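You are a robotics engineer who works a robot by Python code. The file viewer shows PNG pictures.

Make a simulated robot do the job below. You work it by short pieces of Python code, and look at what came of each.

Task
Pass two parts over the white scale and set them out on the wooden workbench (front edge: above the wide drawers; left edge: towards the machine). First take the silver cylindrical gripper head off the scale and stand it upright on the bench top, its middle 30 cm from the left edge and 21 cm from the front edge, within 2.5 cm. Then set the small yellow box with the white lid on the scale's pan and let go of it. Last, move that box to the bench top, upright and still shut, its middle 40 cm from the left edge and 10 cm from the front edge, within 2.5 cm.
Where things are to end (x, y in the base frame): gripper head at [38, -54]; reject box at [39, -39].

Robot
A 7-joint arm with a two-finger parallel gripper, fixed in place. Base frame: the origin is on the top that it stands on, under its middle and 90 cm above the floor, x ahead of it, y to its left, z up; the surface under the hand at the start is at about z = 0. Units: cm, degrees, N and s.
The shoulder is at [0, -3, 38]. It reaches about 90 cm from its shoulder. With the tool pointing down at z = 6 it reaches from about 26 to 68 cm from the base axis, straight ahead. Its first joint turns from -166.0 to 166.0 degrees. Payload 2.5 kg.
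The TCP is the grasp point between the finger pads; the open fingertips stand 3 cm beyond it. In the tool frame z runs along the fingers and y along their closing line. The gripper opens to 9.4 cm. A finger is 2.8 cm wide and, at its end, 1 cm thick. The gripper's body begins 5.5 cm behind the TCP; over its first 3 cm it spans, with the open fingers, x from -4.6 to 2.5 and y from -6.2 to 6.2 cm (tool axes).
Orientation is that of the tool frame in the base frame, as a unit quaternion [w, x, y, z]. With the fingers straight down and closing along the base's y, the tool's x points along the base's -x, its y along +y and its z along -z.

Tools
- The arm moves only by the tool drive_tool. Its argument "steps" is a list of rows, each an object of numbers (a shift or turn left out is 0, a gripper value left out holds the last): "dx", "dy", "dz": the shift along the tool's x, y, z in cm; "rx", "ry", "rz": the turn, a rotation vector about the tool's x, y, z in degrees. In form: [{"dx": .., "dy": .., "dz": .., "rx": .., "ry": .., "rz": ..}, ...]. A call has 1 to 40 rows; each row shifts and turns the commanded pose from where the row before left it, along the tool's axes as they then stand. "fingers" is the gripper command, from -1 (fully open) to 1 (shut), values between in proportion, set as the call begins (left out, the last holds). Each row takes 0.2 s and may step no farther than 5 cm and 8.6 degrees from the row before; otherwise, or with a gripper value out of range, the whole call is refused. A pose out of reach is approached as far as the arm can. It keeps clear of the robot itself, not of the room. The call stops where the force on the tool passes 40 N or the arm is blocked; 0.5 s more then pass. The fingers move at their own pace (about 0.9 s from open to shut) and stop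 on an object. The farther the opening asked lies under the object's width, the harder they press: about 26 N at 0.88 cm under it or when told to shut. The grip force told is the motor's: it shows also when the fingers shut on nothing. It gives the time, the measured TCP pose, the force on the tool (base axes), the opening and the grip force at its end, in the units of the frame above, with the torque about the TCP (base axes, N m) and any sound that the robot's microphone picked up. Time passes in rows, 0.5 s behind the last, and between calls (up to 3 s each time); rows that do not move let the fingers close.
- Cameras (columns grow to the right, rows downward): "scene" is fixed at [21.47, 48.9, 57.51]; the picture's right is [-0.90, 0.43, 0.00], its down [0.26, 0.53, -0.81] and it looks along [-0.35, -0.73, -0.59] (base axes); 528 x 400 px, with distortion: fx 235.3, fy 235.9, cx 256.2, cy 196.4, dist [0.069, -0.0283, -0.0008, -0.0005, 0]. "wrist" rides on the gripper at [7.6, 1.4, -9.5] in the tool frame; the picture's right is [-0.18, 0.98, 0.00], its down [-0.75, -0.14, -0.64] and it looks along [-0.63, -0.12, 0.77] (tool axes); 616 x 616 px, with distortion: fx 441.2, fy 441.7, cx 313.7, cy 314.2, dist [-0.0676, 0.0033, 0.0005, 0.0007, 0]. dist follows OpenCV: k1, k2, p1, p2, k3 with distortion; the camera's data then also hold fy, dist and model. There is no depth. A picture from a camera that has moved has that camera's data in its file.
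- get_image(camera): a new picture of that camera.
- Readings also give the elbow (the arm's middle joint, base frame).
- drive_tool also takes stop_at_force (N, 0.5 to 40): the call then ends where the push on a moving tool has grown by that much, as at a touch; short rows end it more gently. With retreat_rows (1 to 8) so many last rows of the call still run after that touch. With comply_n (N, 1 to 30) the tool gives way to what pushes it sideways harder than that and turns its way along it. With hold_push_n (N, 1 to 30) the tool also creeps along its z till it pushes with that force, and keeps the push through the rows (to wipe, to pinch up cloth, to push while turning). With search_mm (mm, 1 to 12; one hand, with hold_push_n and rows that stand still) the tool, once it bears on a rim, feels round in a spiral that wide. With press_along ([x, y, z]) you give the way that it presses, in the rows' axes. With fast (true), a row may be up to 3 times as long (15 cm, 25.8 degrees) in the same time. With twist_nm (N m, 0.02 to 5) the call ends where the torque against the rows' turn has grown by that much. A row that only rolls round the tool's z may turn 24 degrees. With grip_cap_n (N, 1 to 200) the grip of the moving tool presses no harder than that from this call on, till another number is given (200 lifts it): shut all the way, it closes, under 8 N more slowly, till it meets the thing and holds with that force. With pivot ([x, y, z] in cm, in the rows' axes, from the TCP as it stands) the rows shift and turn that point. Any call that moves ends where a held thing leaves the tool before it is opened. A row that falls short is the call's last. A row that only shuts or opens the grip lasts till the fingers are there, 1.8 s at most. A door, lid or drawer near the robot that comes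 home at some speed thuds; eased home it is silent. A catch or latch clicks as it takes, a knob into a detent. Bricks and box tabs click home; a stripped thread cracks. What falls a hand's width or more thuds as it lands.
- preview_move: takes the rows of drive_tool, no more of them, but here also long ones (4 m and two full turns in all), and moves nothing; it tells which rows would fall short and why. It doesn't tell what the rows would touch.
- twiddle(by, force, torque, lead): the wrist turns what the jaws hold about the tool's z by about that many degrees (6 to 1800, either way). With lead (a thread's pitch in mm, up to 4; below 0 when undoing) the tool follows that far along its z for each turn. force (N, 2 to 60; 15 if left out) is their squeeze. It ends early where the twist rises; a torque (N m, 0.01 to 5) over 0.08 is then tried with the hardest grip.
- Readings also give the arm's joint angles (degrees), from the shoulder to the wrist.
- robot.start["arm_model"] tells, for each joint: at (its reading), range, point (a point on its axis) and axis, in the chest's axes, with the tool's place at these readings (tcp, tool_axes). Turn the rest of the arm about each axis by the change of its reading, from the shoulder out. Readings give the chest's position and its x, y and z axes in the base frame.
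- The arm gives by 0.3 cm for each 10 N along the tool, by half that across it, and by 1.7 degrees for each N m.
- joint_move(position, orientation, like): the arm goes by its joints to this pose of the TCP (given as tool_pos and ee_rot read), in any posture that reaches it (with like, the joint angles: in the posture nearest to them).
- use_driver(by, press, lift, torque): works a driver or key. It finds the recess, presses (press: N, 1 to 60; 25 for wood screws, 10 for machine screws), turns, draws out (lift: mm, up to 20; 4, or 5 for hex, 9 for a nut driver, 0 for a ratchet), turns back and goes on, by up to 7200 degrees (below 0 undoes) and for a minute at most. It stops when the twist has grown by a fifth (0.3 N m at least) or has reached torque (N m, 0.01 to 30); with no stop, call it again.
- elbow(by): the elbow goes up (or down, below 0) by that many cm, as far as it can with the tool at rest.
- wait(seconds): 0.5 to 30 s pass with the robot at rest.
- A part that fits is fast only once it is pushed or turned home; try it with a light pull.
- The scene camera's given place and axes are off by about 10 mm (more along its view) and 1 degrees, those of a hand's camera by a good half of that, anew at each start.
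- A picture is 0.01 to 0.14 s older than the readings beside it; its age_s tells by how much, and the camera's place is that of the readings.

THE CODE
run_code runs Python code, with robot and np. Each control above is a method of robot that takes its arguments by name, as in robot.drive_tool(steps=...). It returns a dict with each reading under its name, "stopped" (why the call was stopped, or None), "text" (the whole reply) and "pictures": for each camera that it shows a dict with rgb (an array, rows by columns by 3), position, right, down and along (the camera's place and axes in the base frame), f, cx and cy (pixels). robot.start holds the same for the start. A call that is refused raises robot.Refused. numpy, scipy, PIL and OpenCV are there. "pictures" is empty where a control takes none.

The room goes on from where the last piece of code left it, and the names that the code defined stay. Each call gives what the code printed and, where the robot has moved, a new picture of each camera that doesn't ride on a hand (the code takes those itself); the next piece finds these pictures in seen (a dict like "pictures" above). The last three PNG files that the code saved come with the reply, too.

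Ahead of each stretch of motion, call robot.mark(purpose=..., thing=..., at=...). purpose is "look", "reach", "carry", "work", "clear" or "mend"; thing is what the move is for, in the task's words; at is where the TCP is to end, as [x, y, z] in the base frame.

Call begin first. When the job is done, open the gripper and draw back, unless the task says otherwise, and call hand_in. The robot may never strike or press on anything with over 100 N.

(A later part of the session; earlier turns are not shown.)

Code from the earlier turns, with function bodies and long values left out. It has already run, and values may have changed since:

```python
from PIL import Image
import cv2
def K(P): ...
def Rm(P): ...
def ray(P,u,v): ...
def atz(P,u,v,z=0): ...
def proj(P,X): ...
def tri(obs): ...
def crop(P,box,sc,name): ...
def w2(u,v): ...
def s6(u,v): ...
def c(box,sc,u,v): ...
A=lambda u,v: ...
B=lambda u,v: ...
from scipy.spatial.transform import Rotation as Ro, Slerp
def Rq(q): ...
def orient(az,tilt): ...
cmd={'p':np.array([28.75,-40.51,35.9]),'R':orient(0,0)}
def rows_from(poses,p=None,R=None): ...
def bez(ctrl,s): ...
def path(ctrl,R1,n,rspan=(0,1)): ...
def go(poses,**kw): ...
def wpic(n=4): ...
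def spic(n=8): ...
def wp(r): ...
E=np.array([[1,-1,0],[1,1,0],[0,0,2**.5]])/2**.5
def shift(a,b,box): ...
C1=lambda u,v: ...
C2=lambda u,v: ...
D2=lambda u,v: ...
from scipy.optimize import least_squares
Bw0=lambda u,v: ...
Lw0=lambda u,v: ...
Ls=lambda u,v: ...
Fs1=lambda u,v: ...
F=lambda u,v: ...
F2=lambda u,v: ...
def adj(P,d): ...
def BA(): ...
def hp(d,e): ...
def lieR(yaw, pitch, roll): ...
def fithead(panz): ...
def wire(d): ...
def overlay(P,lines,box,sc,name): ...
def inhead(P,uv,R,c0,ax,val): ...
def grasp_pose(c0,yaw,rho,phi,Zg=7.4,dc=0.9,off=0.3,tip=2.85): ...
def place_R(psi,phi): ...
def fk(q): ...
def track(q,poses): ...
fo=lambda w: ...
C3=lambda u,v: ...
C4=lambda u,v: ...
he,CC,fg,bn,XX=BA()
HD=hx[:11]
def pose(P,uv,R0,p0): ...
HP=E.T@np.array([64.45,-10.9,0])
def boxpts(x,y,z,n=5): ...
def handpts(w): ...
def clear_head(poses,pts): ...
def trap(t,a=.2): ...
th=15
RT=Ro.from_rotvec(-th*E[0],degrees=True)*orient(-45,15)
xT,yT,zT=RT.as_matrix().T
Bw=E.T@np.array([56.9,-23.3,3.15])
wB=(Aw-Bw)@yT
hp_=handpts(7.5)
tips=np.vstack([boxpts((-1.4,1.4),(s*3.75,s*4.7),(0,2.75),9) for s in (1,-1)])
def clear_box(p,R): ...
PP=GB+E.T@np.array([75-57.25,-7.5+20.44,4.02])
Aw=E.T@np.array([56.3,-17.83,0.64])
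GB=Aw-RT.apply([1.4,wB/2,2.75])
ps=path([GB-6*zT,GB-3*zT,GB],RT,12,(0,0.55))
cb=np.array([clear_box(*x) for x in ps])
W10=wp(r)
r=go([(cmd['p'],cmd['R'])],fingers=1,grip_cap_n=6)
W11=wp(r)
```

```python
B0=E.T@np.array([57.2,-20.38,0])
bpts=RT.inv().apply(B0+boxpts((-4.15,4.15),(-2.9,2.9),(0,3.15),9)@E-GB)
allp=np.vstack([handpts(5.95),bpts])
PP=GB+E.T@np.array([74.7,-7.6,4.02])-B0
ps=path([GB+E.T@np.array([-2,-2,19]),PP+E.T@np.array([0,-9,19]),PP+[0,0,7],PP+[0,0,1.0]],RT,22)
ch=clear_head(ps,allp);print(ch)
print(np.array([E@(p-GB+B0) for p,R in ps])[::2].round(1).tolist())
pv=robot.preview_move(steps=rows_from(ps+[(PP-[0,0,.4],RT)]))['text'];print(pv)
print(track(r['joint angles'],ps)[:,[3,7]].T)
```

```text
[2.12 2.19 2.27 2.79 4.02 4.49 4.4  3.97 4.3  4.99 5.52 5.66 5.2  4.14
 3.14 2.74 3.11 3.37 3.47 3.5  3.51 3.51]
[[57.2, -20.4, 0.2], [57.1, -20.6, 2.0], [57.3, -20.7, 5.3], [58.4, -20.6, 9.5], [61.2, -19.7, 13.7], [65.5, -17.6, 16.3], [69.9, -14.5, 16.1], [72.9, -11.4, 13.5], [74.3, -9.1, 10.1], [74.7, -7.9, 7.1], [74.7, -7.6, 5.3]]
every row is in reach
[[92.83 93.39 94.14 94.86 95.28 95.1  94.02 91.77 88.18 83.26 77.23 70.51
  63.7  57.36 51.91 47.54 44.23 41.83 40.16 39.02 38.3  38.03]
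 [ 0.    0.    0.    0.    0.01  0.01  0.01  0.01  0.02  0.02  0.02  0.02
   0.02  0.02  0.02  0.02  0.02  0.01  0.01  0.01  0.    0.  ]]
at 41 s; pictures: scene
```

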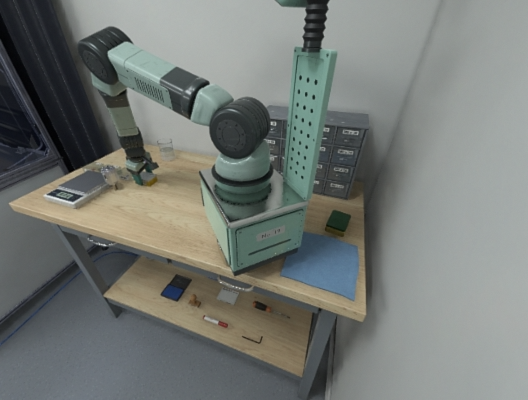

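```python
robot.mark(purpose='carry',thing='small yellow box with the white lid',at=PP.tolist())
r=go(path([GB+E.T@np.array([-.1,-.2,2])],RT,4))
def ymask(P):
    h=cv2.cvtColor(P['rgb'],cv2.COLOR_RGB2HSV);m=(h[...,1]>170)&(h[...,0]>15)&(h[...,0]<35);m[400:]=0;return m
W12=wpic(1); a,b=ymask(W11),ymask(W12); iou=(a&b).sum()/(a|b).sum(); print('body overlap',iou)
if iou>0.85:
    ps=path([GB+E.T@np.array([-2,-2,18]),PP+E.T@np.array([0.5,-9,19]),PP+[0,0,7],PP+[0,0,1.0]],RT,20)
    ch=clear_head(ps,allp).min();print(ch);assert ch>2
    r=go(ps); W12=wp(r)
Image.fromarray(W12['rgb']).resize((1232,1232),Image.LANCZOS).save('w1.png')
crop(spic(),(30,110,170,215),10,'b.png')
```

```text
clock: 42.0
tool_pos: [26.08, -54.38, 6.48]
ee_rot: [0.07, 0.361, 0.915, -0.169]
force: [0.0, -0.4, -0.9]
wrist_torque: [-0.01, 0.0, 0.02]
gripper_width: 5.87
grasp_force: 5.1
joint angles: [44.7, 62.3, -21.0, 94.3, 38.2, 9.7, -45.9]
elbow: [23.19, -28.13, 51.91]
joints allow a turn about the tool's z of: [240.0, -220.0]
chest position: [0.04, 0.02, 38.06]
chest axes: [[1.0, 0.0, 0.0], [0.0, 1.0, 0.0], [0.0, 0.0, 1.0]]
aim [ 25.97 -54.42   6.32] rot err (base, deg) [ 0.02 -0.01 -0.05]
body overlap 0.9061802575107296
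2.3129596293872585
clock: 46.5
tool_pos: [47.62, -57.65, 9.49]
ee_rot: [0.069, 0.361, 0.915, -0.169]
force: [0.5, -0.7, 0.3]
wrist_torque: [-0.02, -0.01, -0.02]
gripper_width: 5.86
grasp_force: 5.0
joint angles: [33.6, 84.3, -39.7, 37.8, 29.9, 49.4, -8.3]
elbow: [29.22, -25.31, 38.94]
joints allow a turn about the tool's z of: [190.0, -180.0]
chest position: [0.04, 0.02, 38.06]
chest axes: [[1.0, 0.0, 0.0], [0.0, 1.0, 0.0], [0.0, 0.0, 1.0]]
aim [ 47.59 -57.68   9.34] rot err (base, deg) [ 0.06  0.1  -0.07]
cam in tool [ 7.58  1.41 -9.46]
at 48 s; pictures: scene, w1.png, b.png
```

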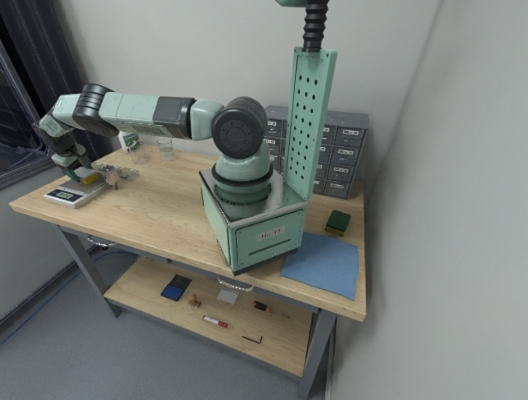

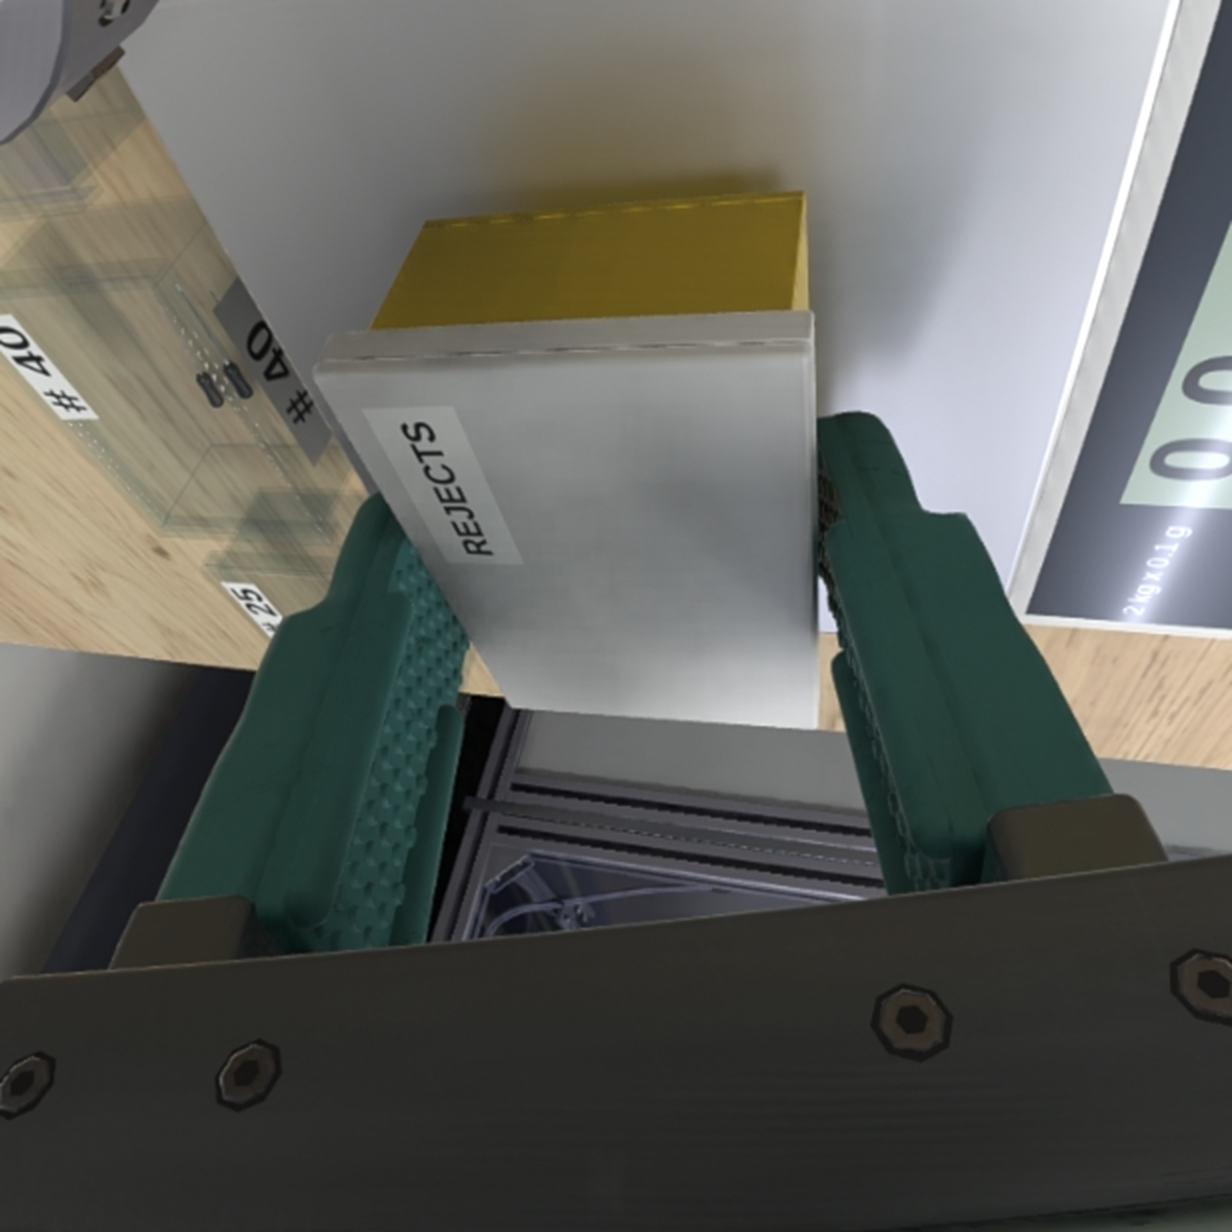

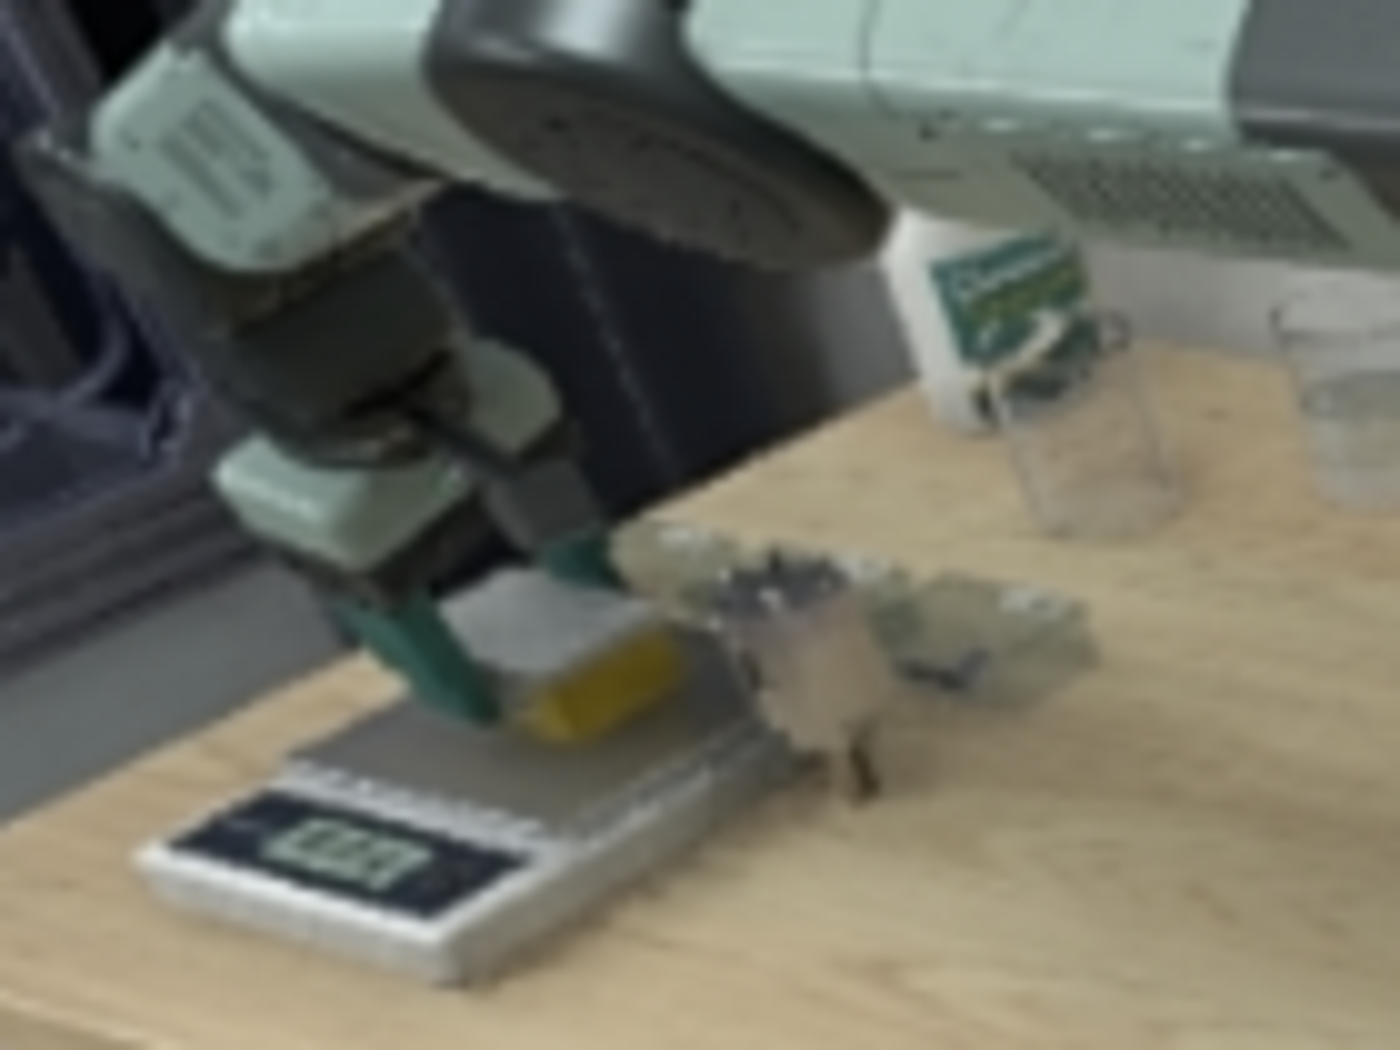

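```python
p0=cmd['p'].copy()
dz=np.cumsum([.25,.3,.18,.1]+[.06]*6)
robot.mark(purpose='carry',thing='small yellow box with the white lid',at=PP.tolist())
r=go([(p0-[0,0,d],RT) for d in dz],stop_at_force=1.5)
W13=wp(r)
Image.fromarray(W13['rgb']).resize((1232,1232),Image.LANCZOS).save('w1.png')
```

```text
clock: 50.2
tool_pos: [47.8, -57.75, 8.61]
ee_rot: [0.07, 0.36, 0.915, -0.169]
force: [-0.4, -0.7, 0.2]
wrist_torque: [0.03, 0.01, -0.01]
gripper_width: 5.86
grasp_force: 3.8
joint angles: [34.0, 85.7, -39.7, 36.1, 29.7, 49.5, -7.6]
elbow: [29.1, -25.66, 37.78]
joints allow a turn about the tool's z of: [190.0, -180.0]
chest position: [0.04, 0.02, 38.06]
chest axes: [[1.0, 0.0, 0.0], [0.0, 1.0, 0.0], [0.0, 0.0, 1.0]]
stopped in row 10: the force on the tool changed by as much as was asked; the commanded pose now lies on the row's line, as far along as the tool got
aim [ 47.59 -57.68   8.15] rot err (base, deg) [0.01 0.01 0.06]
cam in tool [ 7.74  1.58 -9.54]
at 50 s; pictures: scene, w1.png
```

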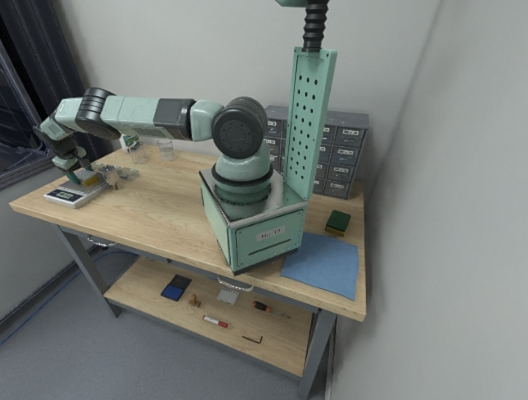

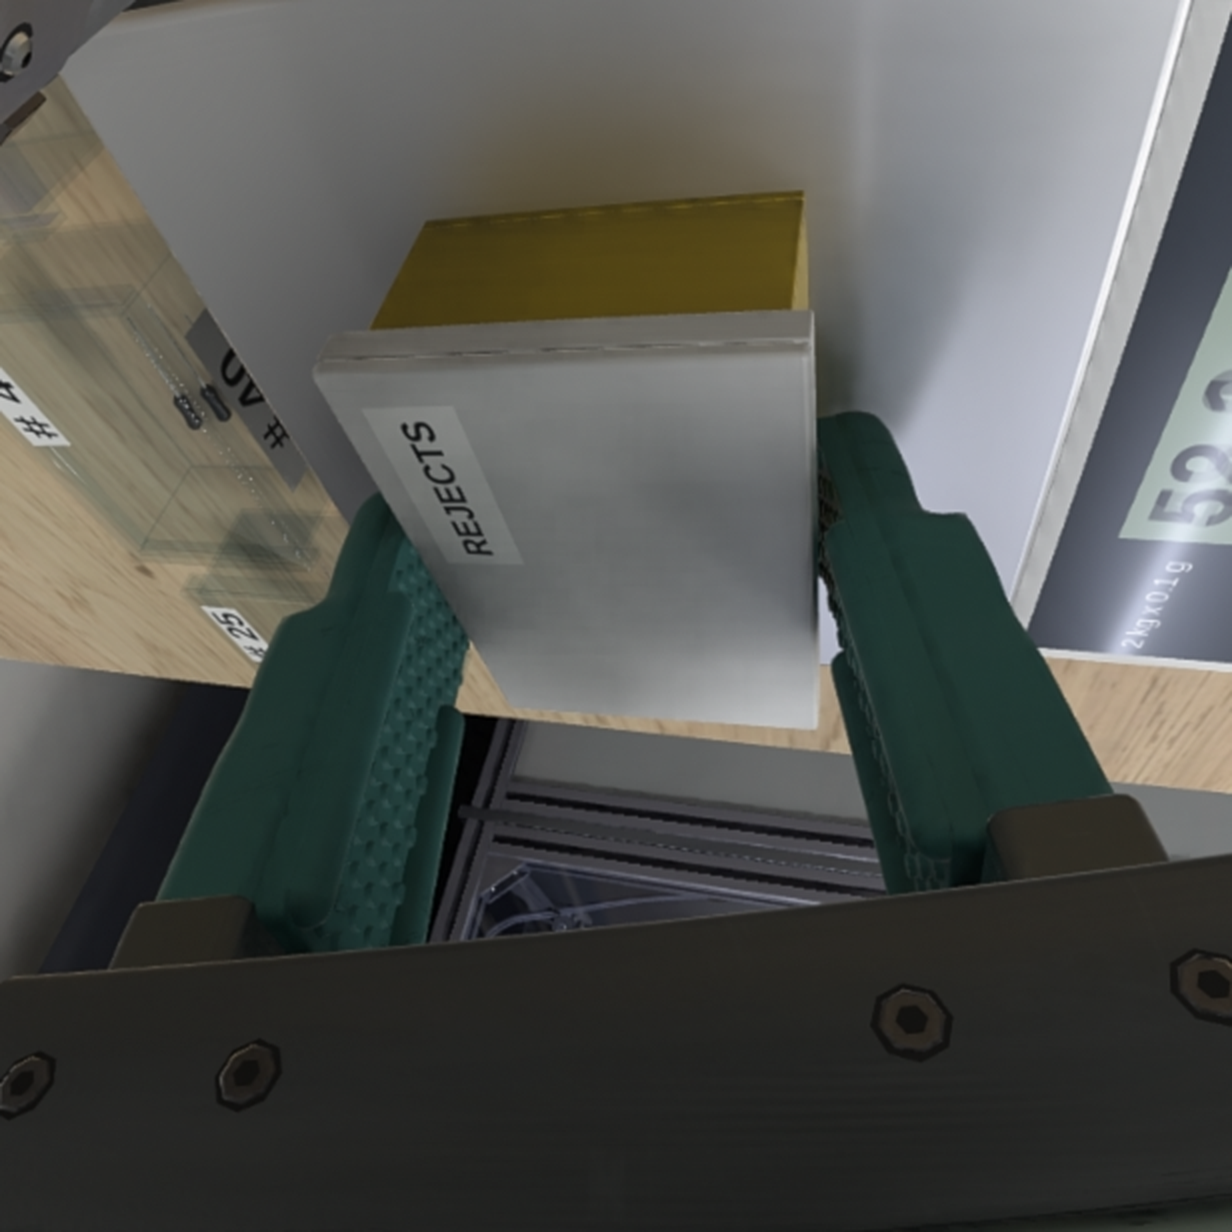

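```python
cmd['p']=np.array([p0[0],p0[1],8.46]);cmd['R']=RT
robot.mark(purpose='clear',thing='small yellow box with the white lid',at=cmd['p'].tolist())
r=go([(cmd['p'],cmd['R'])],fingers=fo(8.8))
r=robot.wait(seconds=2.0);print(r['text'])
W14=wp(r)
Image.fromarray(W14['rgb']).resize((1232,1232),Image.LANCZOS).save('w1.png')
crop(spic(),(30,110,170,215),10,'b.png')
```

```text
clock: 51.7
tool_pos: [47.68, -57.66, 8.55]
ee_rot: [0.069, 0.36, 0.915, -0.168]
force: [-0.1, 0.1, 0.3]
mean force: [0.0, -0.07, 0.06]
wrist_torque: [0.02, 0.0, 0.0]
gripper_width: 8.79
grasp_force: 0.1
joint angles: [33.8, 85.5, -39.6, 36.6, 29.8, 49.3, -7.7]
elbow: [29.13, -25.29, 38.23]
joints allow a turn about the tool's z of: [190.0, -180.0]
chest position: [0.04, 0.02, 38.06]
chest axes: [[1.0, 0.0, 0.0], [0.0, 1.0, 0.0], [0.0, 0.0, 1.0]]
aim [ 47.59 -57.68   8.46] rot err (base, deg) [0.16 0.07 0.05]
clock: 53.7
tool_pos: [47.68, -57.66, 8.55]
ee_rot: [0.069, 0.36, 0.915, -0.168]
force: [0.1, -0.7, 0.9]
mean force: [0.31, -0.07, 0.05]
wrist_torque: [0.03, -0.02, -0.02]
gripper_width: 8.79
grasp_force: 0.0
joint angles: [33.8, 85.5, -39.6, 36.6, 29.8, 49.3, -7.7]
elbow: [29.13, -25.29, 38.23]
chest position: [0.04, 0.02, 38.06]
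chest axes: [[1.0, 0.0, 0.0], [0.0, 1.0, 0.0], [0.0, 0.0, 1.0]]
cam in tool [ 7.65  1.52 -9.59]
at 54 s; pictures: scene, w1.png, b.png
```

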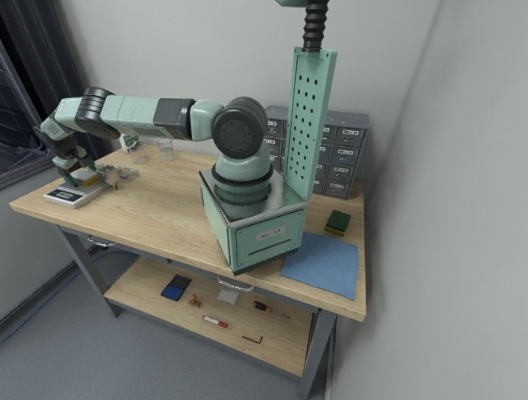

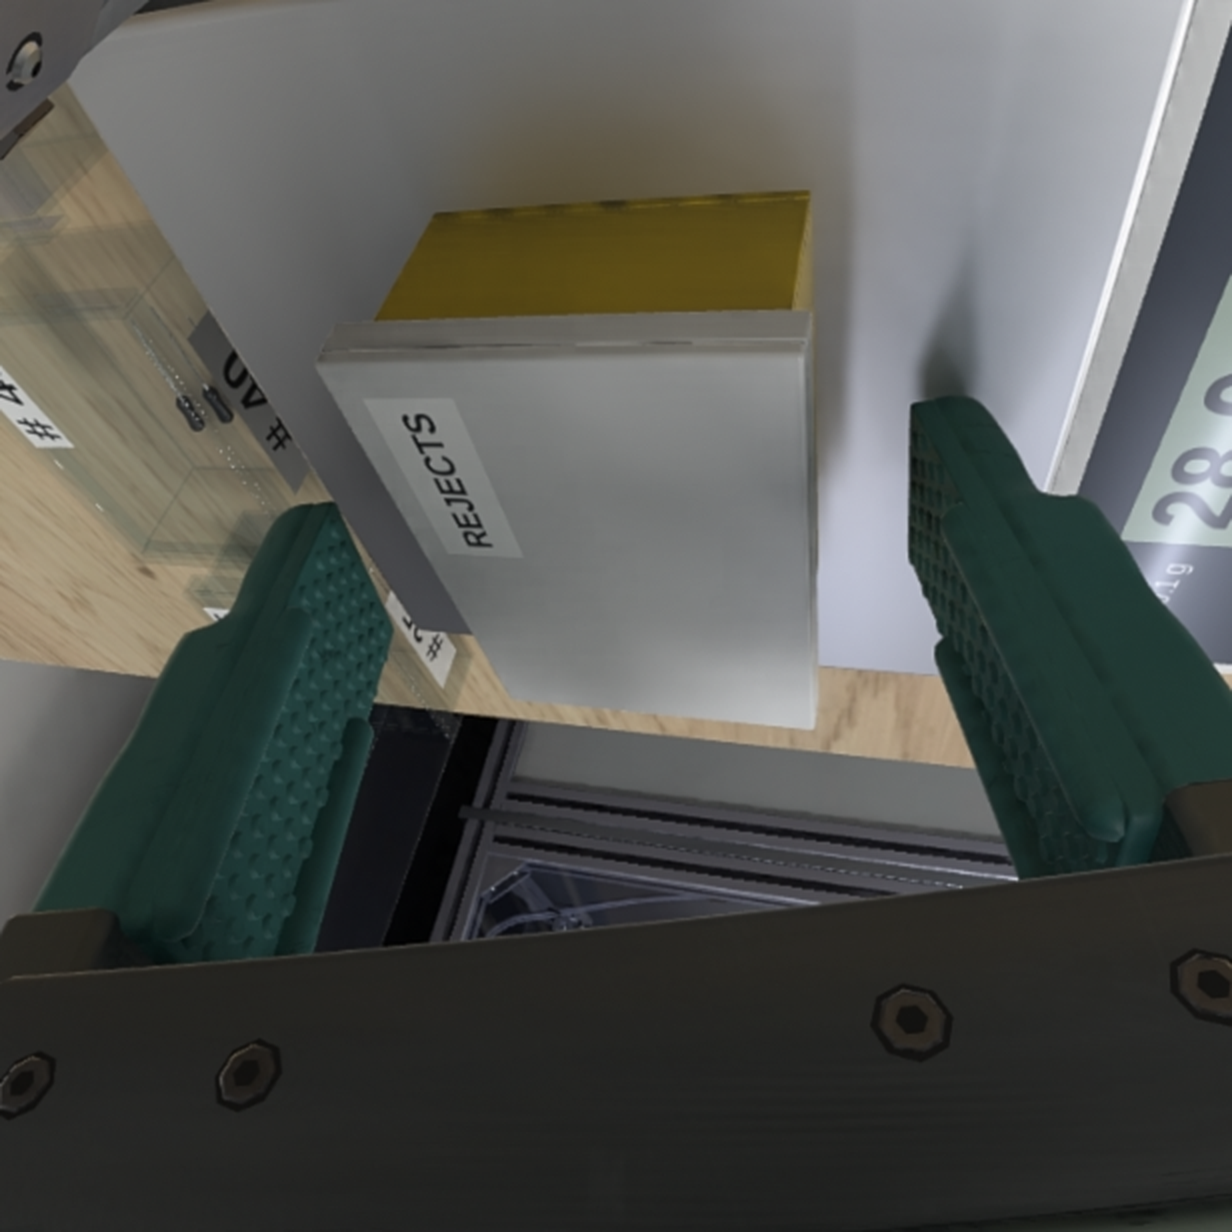

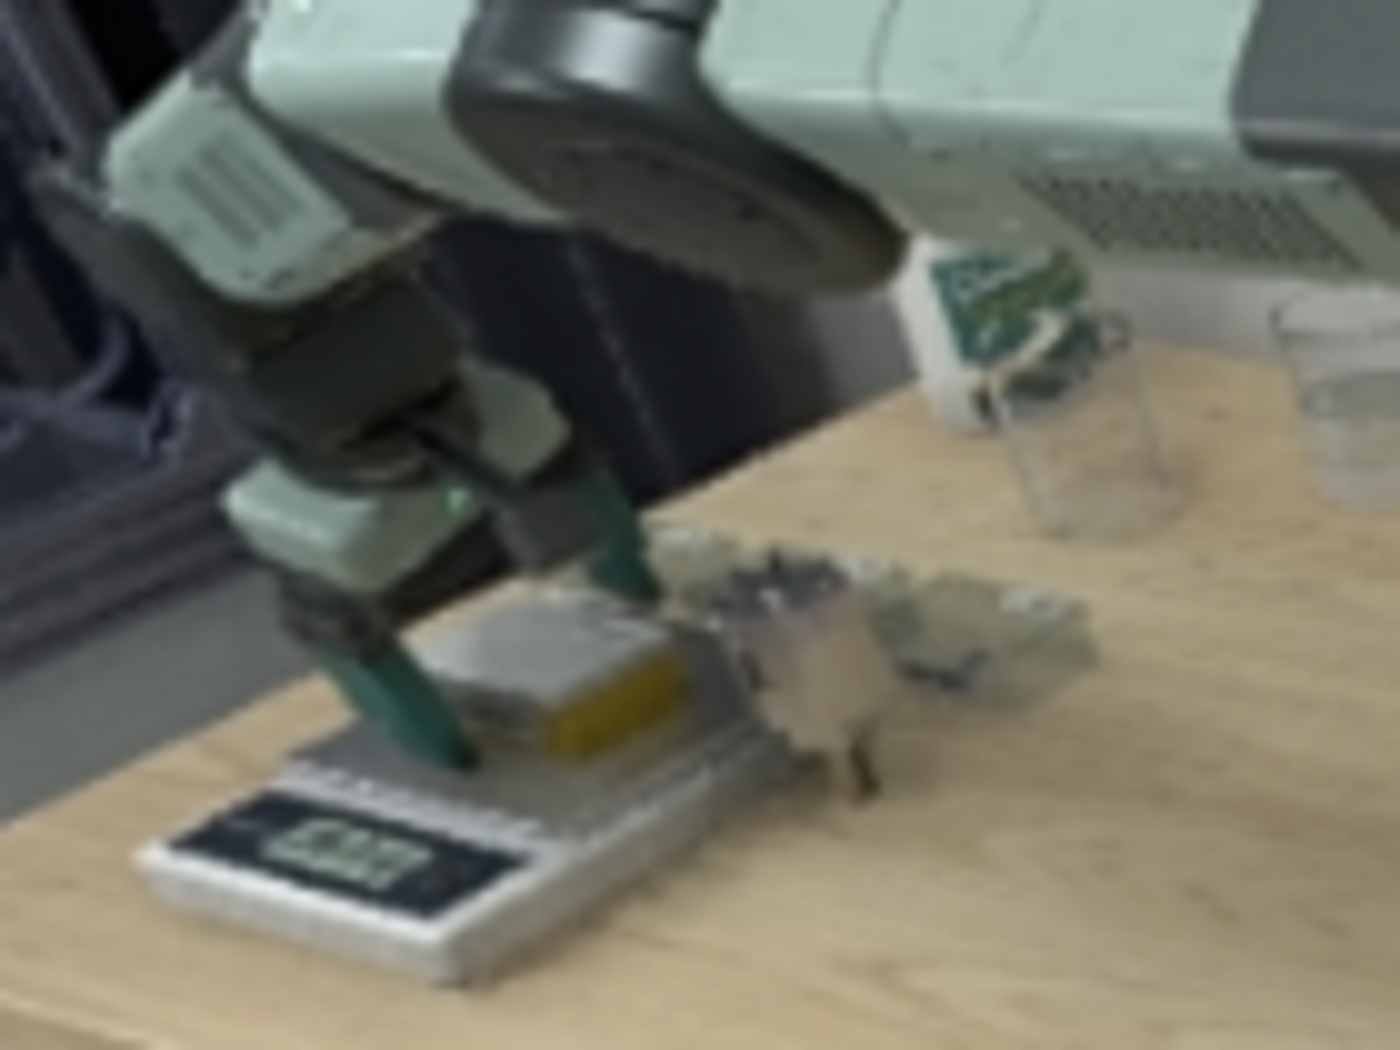

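```python
P14=adj(W14,he)
lc=np.array([atz(P14,*w2(*p),4.02+3.18) for p in [(318,368),(806,356),(814,730),(510,698)]]);print(lc@E.T,E@lc.mean(0))
G2=cmd['p']+E.T@np.array([-0.05,0.03,-0.17])
robot.mark(purpose='reach',thing='small yellow box with the white lid',at=G2.tolist())
r=go(path([G2],RT,3),fingers=fo(6.6))
r=go([(cmd['p'],cmd['R'])],fingers=1,grip_cap_n=6)
W15=wp(r)
Image.fromarray(W15['rgb']).resize((1232,1232),Image.LANCZOS).save('w1.png')
Bc=lc.mean(0);Bc[2]=4.02
PF=G2+np.array([39.0,-38.8,0])-Bc
ps=path([G2+E.T@np.array([1,0,6]),G2+E.T@np.array([-2,11,7]),PF+E.T@np.array([0,1,12]),PF+[0,0,1.0]],RT,20)
print(clear_head(ps,allp)); print(np.array([E@(p-G2+Bc) for p,R in ps])[::2].round(1).tolist())
print(robot.preview_move(steps=rows_from(ps))['text'])
```

```text
[[ 70.82 -10.62   7.2 ]
 [ 70.68  -4.67   7.2 ]
 [ 79.1   -4.62   7.2 ]
 [ 79.13 -10.57   7.2 ]] [74.93 -7.62  7.2 ]
clock: 55.7
tool_pos: [47.68, -57.64, 8.34]
ee_rot: [0.069, 0.36, 0.915, -0.168]
force: [-0.3, 0.5, -0.2]
wrist_torque: [-0.02, -0.01, -0.02]
gripper_width: 6.65
grasp_force: 0.1
joint angles: [33.9, 85.7, -39.6, 36.4, 29.7, 49.2, -7.6]
elbow: [29.14, -25.47, 38.03]
joints allow a turn about the tool's z of: [190.0, -180.0]
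chest position: [0.04, 0.02, 38.06]
chest axes: [[1.0, 0.0, 0.0], [0.0, 1.0, 0.0], [0.0, 0.0, 1.0]]
aim [ 47.58 -57.63   8.29] rot err (base, deg) [0.16 0.07 0.05]
clock: 60.9
tool_pos: [47.78, -57.67, 8.39]
ee_rot: [0.07, 0.36, 0.915, -0.168]
force: [-0.4, -0.1, -0.9]
mean force: [0.05, 0.04, 0.04]
wrist_torque: [-0.03, -0.04, -0.01]
gripper_width: 5.95
grasp_force: 4.2
joint angles: [33.8, 85.6, -39.6, 36.6, 29.7, 49.1, -7.6]
elbow: [29.34, -25.58, 37.9]
joints allow a turn about the tool's z of: [190.0, -180.0]
chest position: [0.04, 0.02, 38.06]
chest axes: [[1.0, 0.0, 0.0], [0.0, 1.0, 0.0], [0.0, 0.0, 1.0]]
aim [ 47.58 -57.63   8.29] rot err (base, deg) [ 0.12 -0.03  0.07]
cam in tool [ 7.77  1.59 -9.57]
[3.5  3.59 3.65 3.6  3.44 3.3  3.38 3.86 4.   4.26 4.86 5.28 5.87 6.62
 7.03 7.26 7.35 7.35 7.32 7.31]
[[75.0, -7.6, 4.2], [75.1, -7.2, 5.8], [74.3, -5.4, 8.0], [71.8, -2.8, 9.5], [68.0, -0.7, 10.0], [63.6, 0.5, 9.5], [59.4, 0.9, 8.0], [56.5, 0.7, 5.5], [55.2, 0.3, 2.9], [55.0, 0.2, 1.2]]
every row is in reach
at 62 s; pictures: scene, w1.png
```

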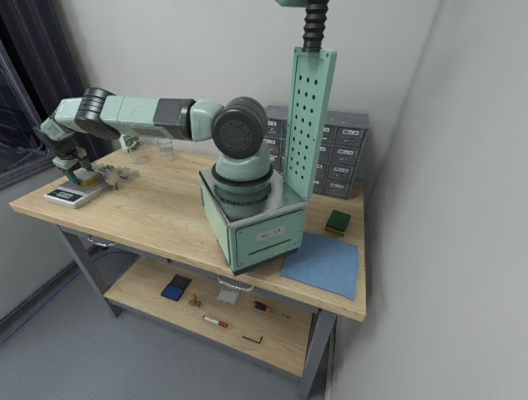

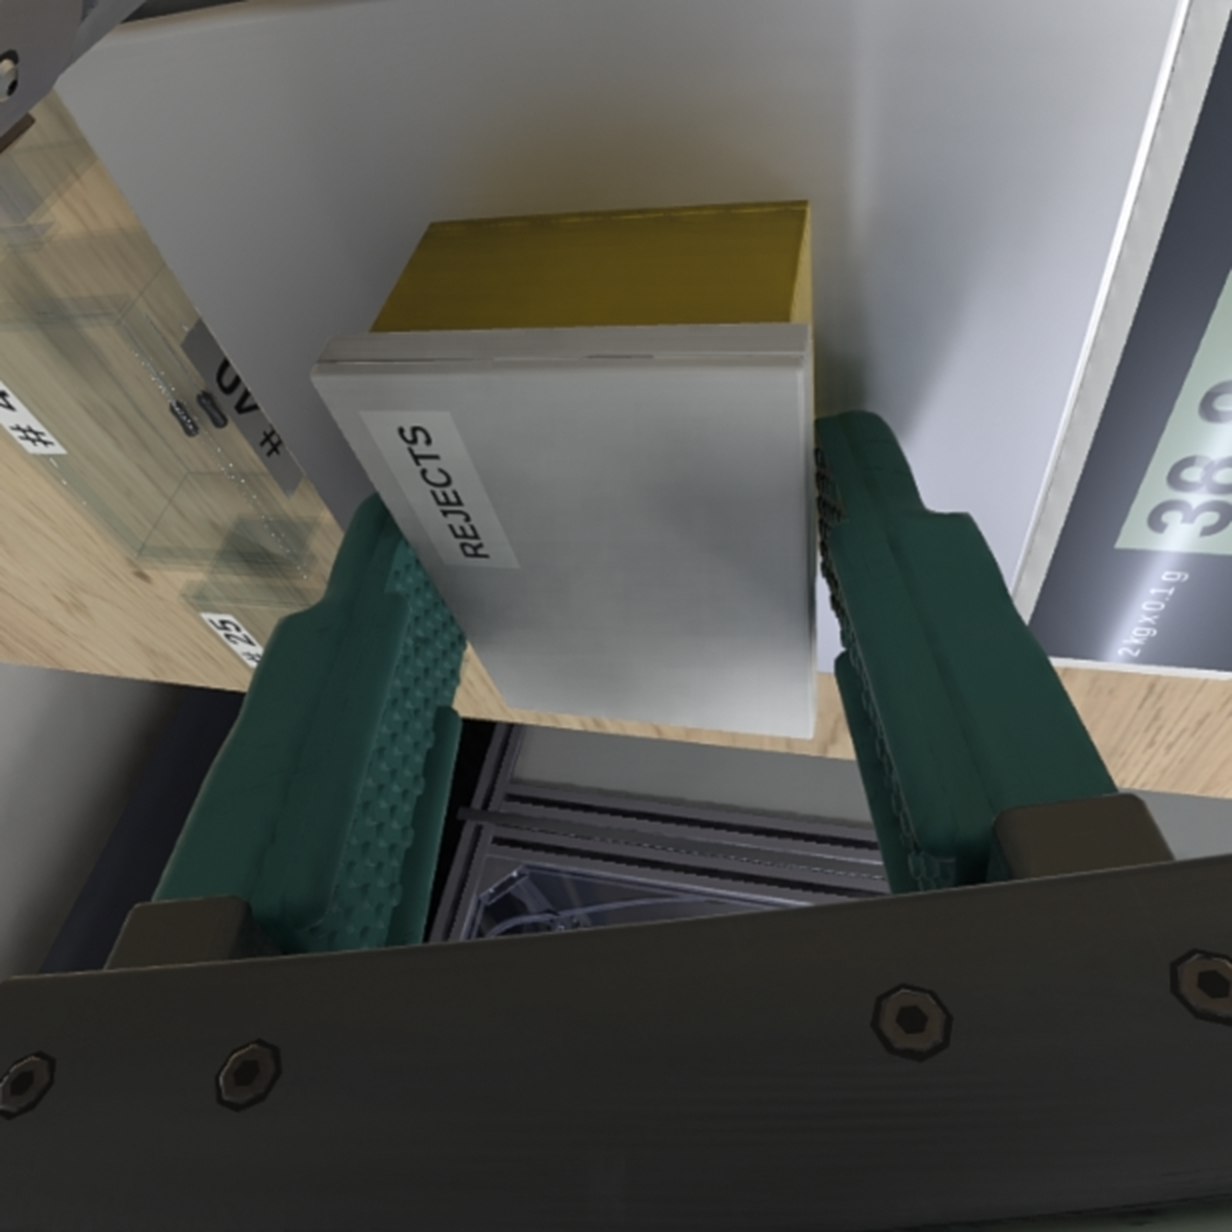

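```python
robot.mark(purpose='carry',thing='small yellow box with the white lid',at=PF.tolist())
r=go(ps)
W16=wpic(1); a,b=ymask(W12),ymask(W16); iou=(a&b).sum()/(a|b).sum(); print('body overlap',iou,a.sum(),b.sum())
if not r['stopped'] and abs(r['gripper_width']-5.87)<.2:
    p0=cmd['p'].copy()
    dz=np.cumsum([.25,.3,.16,.08]+[.06]*5)
    r=go([(p0-[0,0,d],RT) for d in dz],stop_at_force=1.5)
W16=wp(r)
Image.fromarray(W16['rgb']).resize((1232,1232),Image.LANCZOS).save('w1.png')
crop(spic(),(30,125,170,230),10,'b.png')
```

```text
clock: 66.0
tool_pos: [38.97, -38.07, 5.41]
ee_rot: [0.07, 0.36, 0.915, -0.168]
force: [-0.3, -0.9, 1.4]
wrist_torque: [0.02, -0.02, 0.01]
gripper_width: 5.69
grasp_force: 3.5
joint angles: [15.3, 63.1, -27.0, 101.3, 32.5, 9.7, -14.8]
elbow: [32.81, -13.93, 51.93]
joints allow a turn about the tool's z of: [220.0, -250.0]
chest position: [0.04, 0.02, 38.06]
chest axes: [[1.0, 0.0, 0.0], [0.0, 1.0, 0.0], [0.0, 0.0, 1.0]]
aim [ 38.98 -38.05   5.27] rot err (base, deg) [ 0.12 -0.03  0.07]
body overlap 0.5068679245283019 10380 9586
clock: 66.8
tool_pos: [38.95, -38.05, 5.38]
ee_rot: [0.07, 0.361, 0.915, -0.169]
force: [-0.6, -0.1, -0.3]
wrist_torque: [0.01, 0.01, 0.01]
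gripper_width: 5.69
grasp_force: 4.1
joint angles: [15.3, 63.2, -26.9, 101.3, 32.5, 9.7, -14.8]
elbow: [32.58, -13.77, 51.52]
joints allow a turn about the tool's z of: [220.0, -250.0]
chest position: [0.04, 0.02, 38.06]
chest axes: [[1.0, 0.0, 0.0], [0.0, 1.0, 0.0], [0.0, 0.0, 1.0]]
stopped in row 2: the force on the tool changed by as much as was asked; the commanded pose now lies on the row's line, as far along as the tool got
aim [ 38.98 -38.05   4.18] rot err (base, deg) [ 0.02 -0.01 -0.05]
cam in tool [ 7.62  1.56 -9.48]
at 68 s; pictures: scene, w1.png, b.png
```

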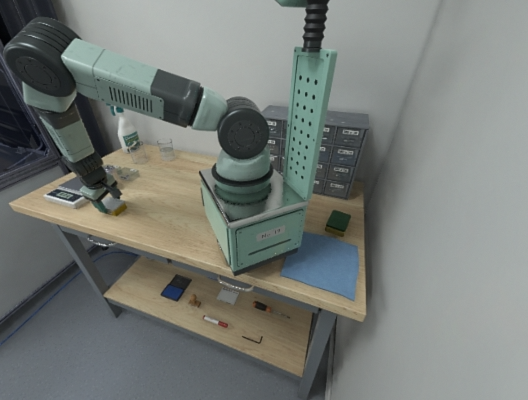

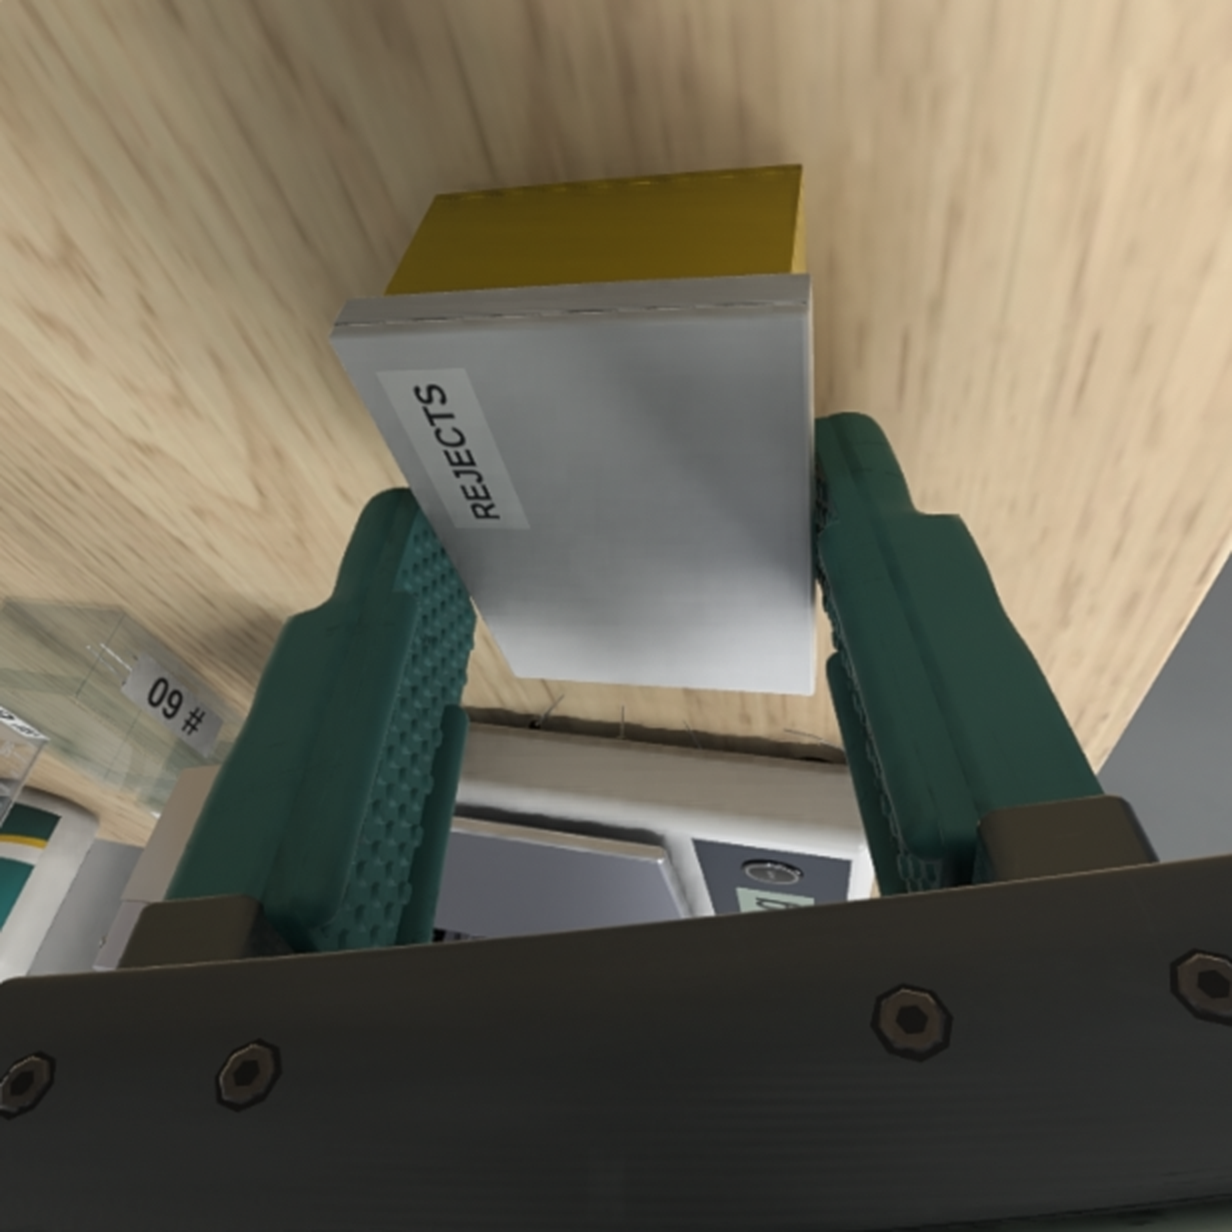

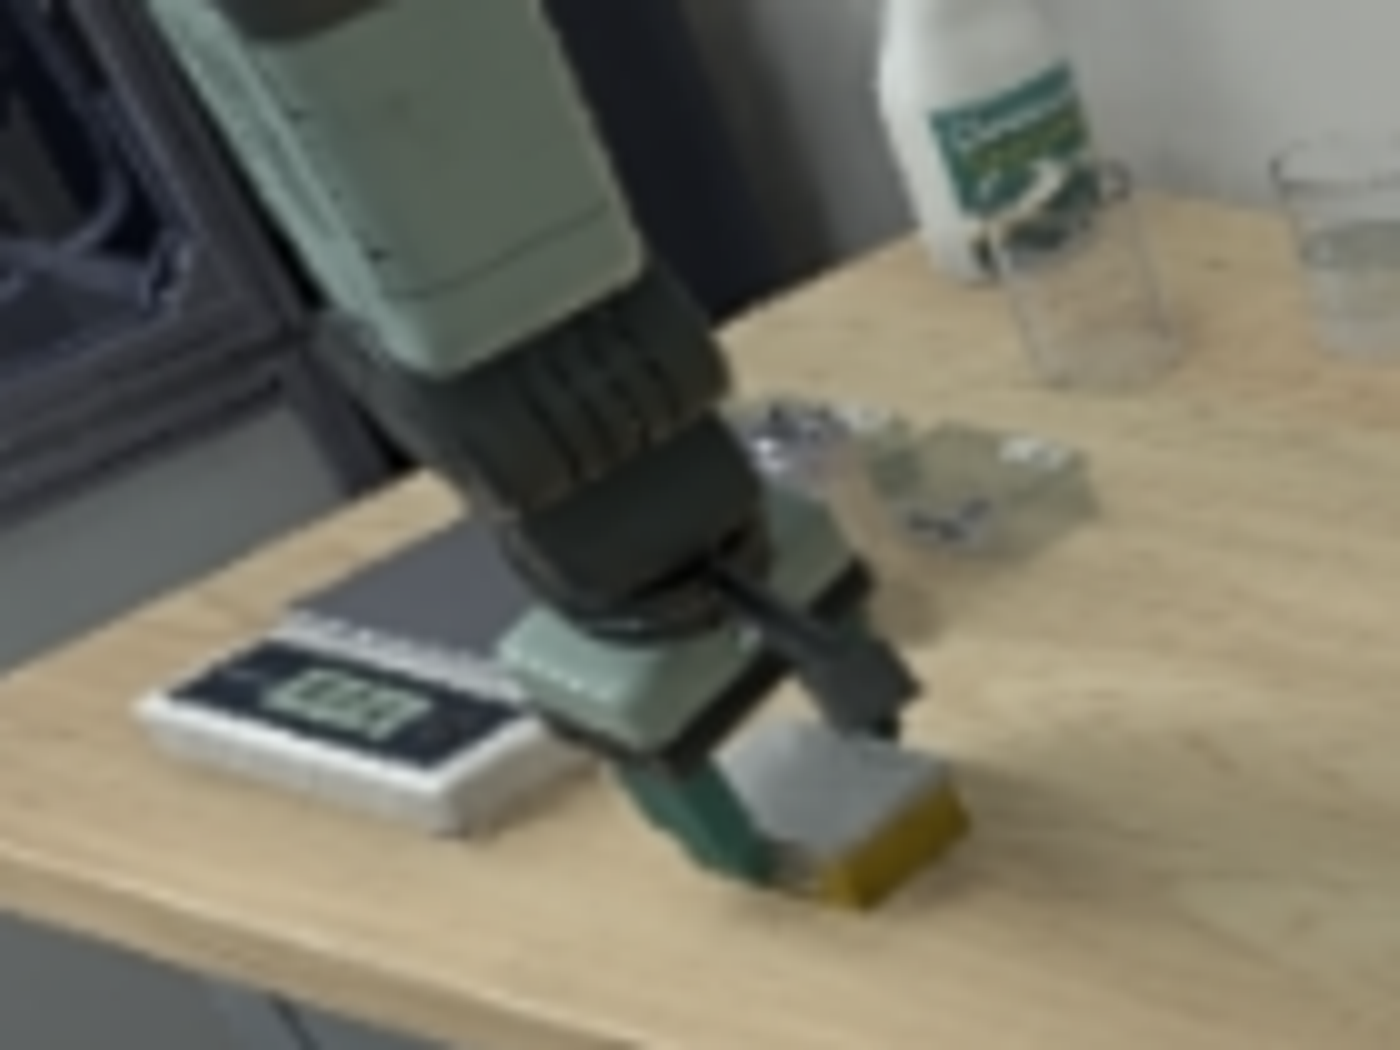

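```python
BM=np.array([[-4.14,-2.9,3.2],[-4.14,2.9,3.2],[4.14,2.9,3.2],[4.14,-2.9,3.2],[-3.88,-2.62,0],[-3.88,2.62,0]])
def boxpose(P,pts):
    uv=np.array([w2(*p) for p in pts]);Q=adj(P,he)
    f=lambda x:(proj(Q,(x[:3]+Ro.from_rotvec(x[3:],degrees=True).apply(BM[:len(uv)]))@E)-uv).ravel()
    s=least_squares(f,np.r_[E@atz(Q,*uv[:4].mean(0),3.2)-[0,0,3.2],0,0,0]);print('bench axes',s.x,'base',E.T@s.x[:3],'rms',np.sqrt(np.mean(s.fun**2)))
boxpose(W10,[(308,380),(798,374),(806,740),(502,709),(427,224),(803,205)])
boxpose(W16,[(331,339),(809,314),(813,694),(515,677),(436,196),(802,164)])
```

```text
bench axes [ 57.05 -20.27   0.26   0.15   0.63   0.06] base [ 26.01 -54.67   0.26] rms 2.3305362251327493
bench axes [54.62  0.1   0.28 -1.9   0.79  0.22] base [ 38.7  -38.55   0.28] rms 1.9685475714553389
at 68 s; pictures: none, as the robot has not moved
```

```python
cmd['p']=np.array([p0[0],p0[1],5.26]);cmd['R']=RT
end=cmd['p']-18*zT
robot.mark(purpose='clear',thing='small yellow box with the white lid',at=end.tolist())
ps=[(cmd['p'],RT)]*3+path([end],RT,11)
print(clear_head(ps,handpts(9.4)).min())
r=go(ps,fingers=-1,grip_cap_n=200)
W17=wp(r);S17=spic()
Image.fromarray(W17['rgb']).resize((1232,1232),Image.LANCZOS).save('w1.png')
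crop(S17,(30,115,190,230),9,'b.png')
Rst=Ro.from_euler('z',np.degrees(np.arctan2(.92,-.4))-45,degrees=True)
overlay(adj(W17,he),[HP+Rst.apply(l) for l in wire(HD)],(0,0,616,616),2,'a.png')
```

```text
6.849002516737034
clock: 71.6
tool_pos: [38.87, -31.53, 22.26]
ee_rot: [0.071, 0.361, 0.915, -0.169]
force: [0.0, -0.4, -0.3]
wrist_torque: [-0.01, -0.03, -0.03]
gripper_width: 9.41
grasp_force: 0.2
joint angles: [-5.4, 42.3, -45.0, 113.3, 24.9, 24.8, -7.1]
elbow: [26.7, -3.1, 63.46]
joints allow a turn about the tool's z of: [210.0, -240.0]
chest position: [0.04, 0.02, 38.06]
chest axes: [[1.0, 0.0, 0.0], [0.0, 1.0, 0.0], [0.0, 0.0, 1.0]]
aim [ 38.87 -31.58  22.05] rot err (base, deg) [-0.02 -0.11 -0.03]
cam in tool [ 7.55  1.54 -9.63]
at 72 s; pictures: scene, w1.png, b.png, a.png
```

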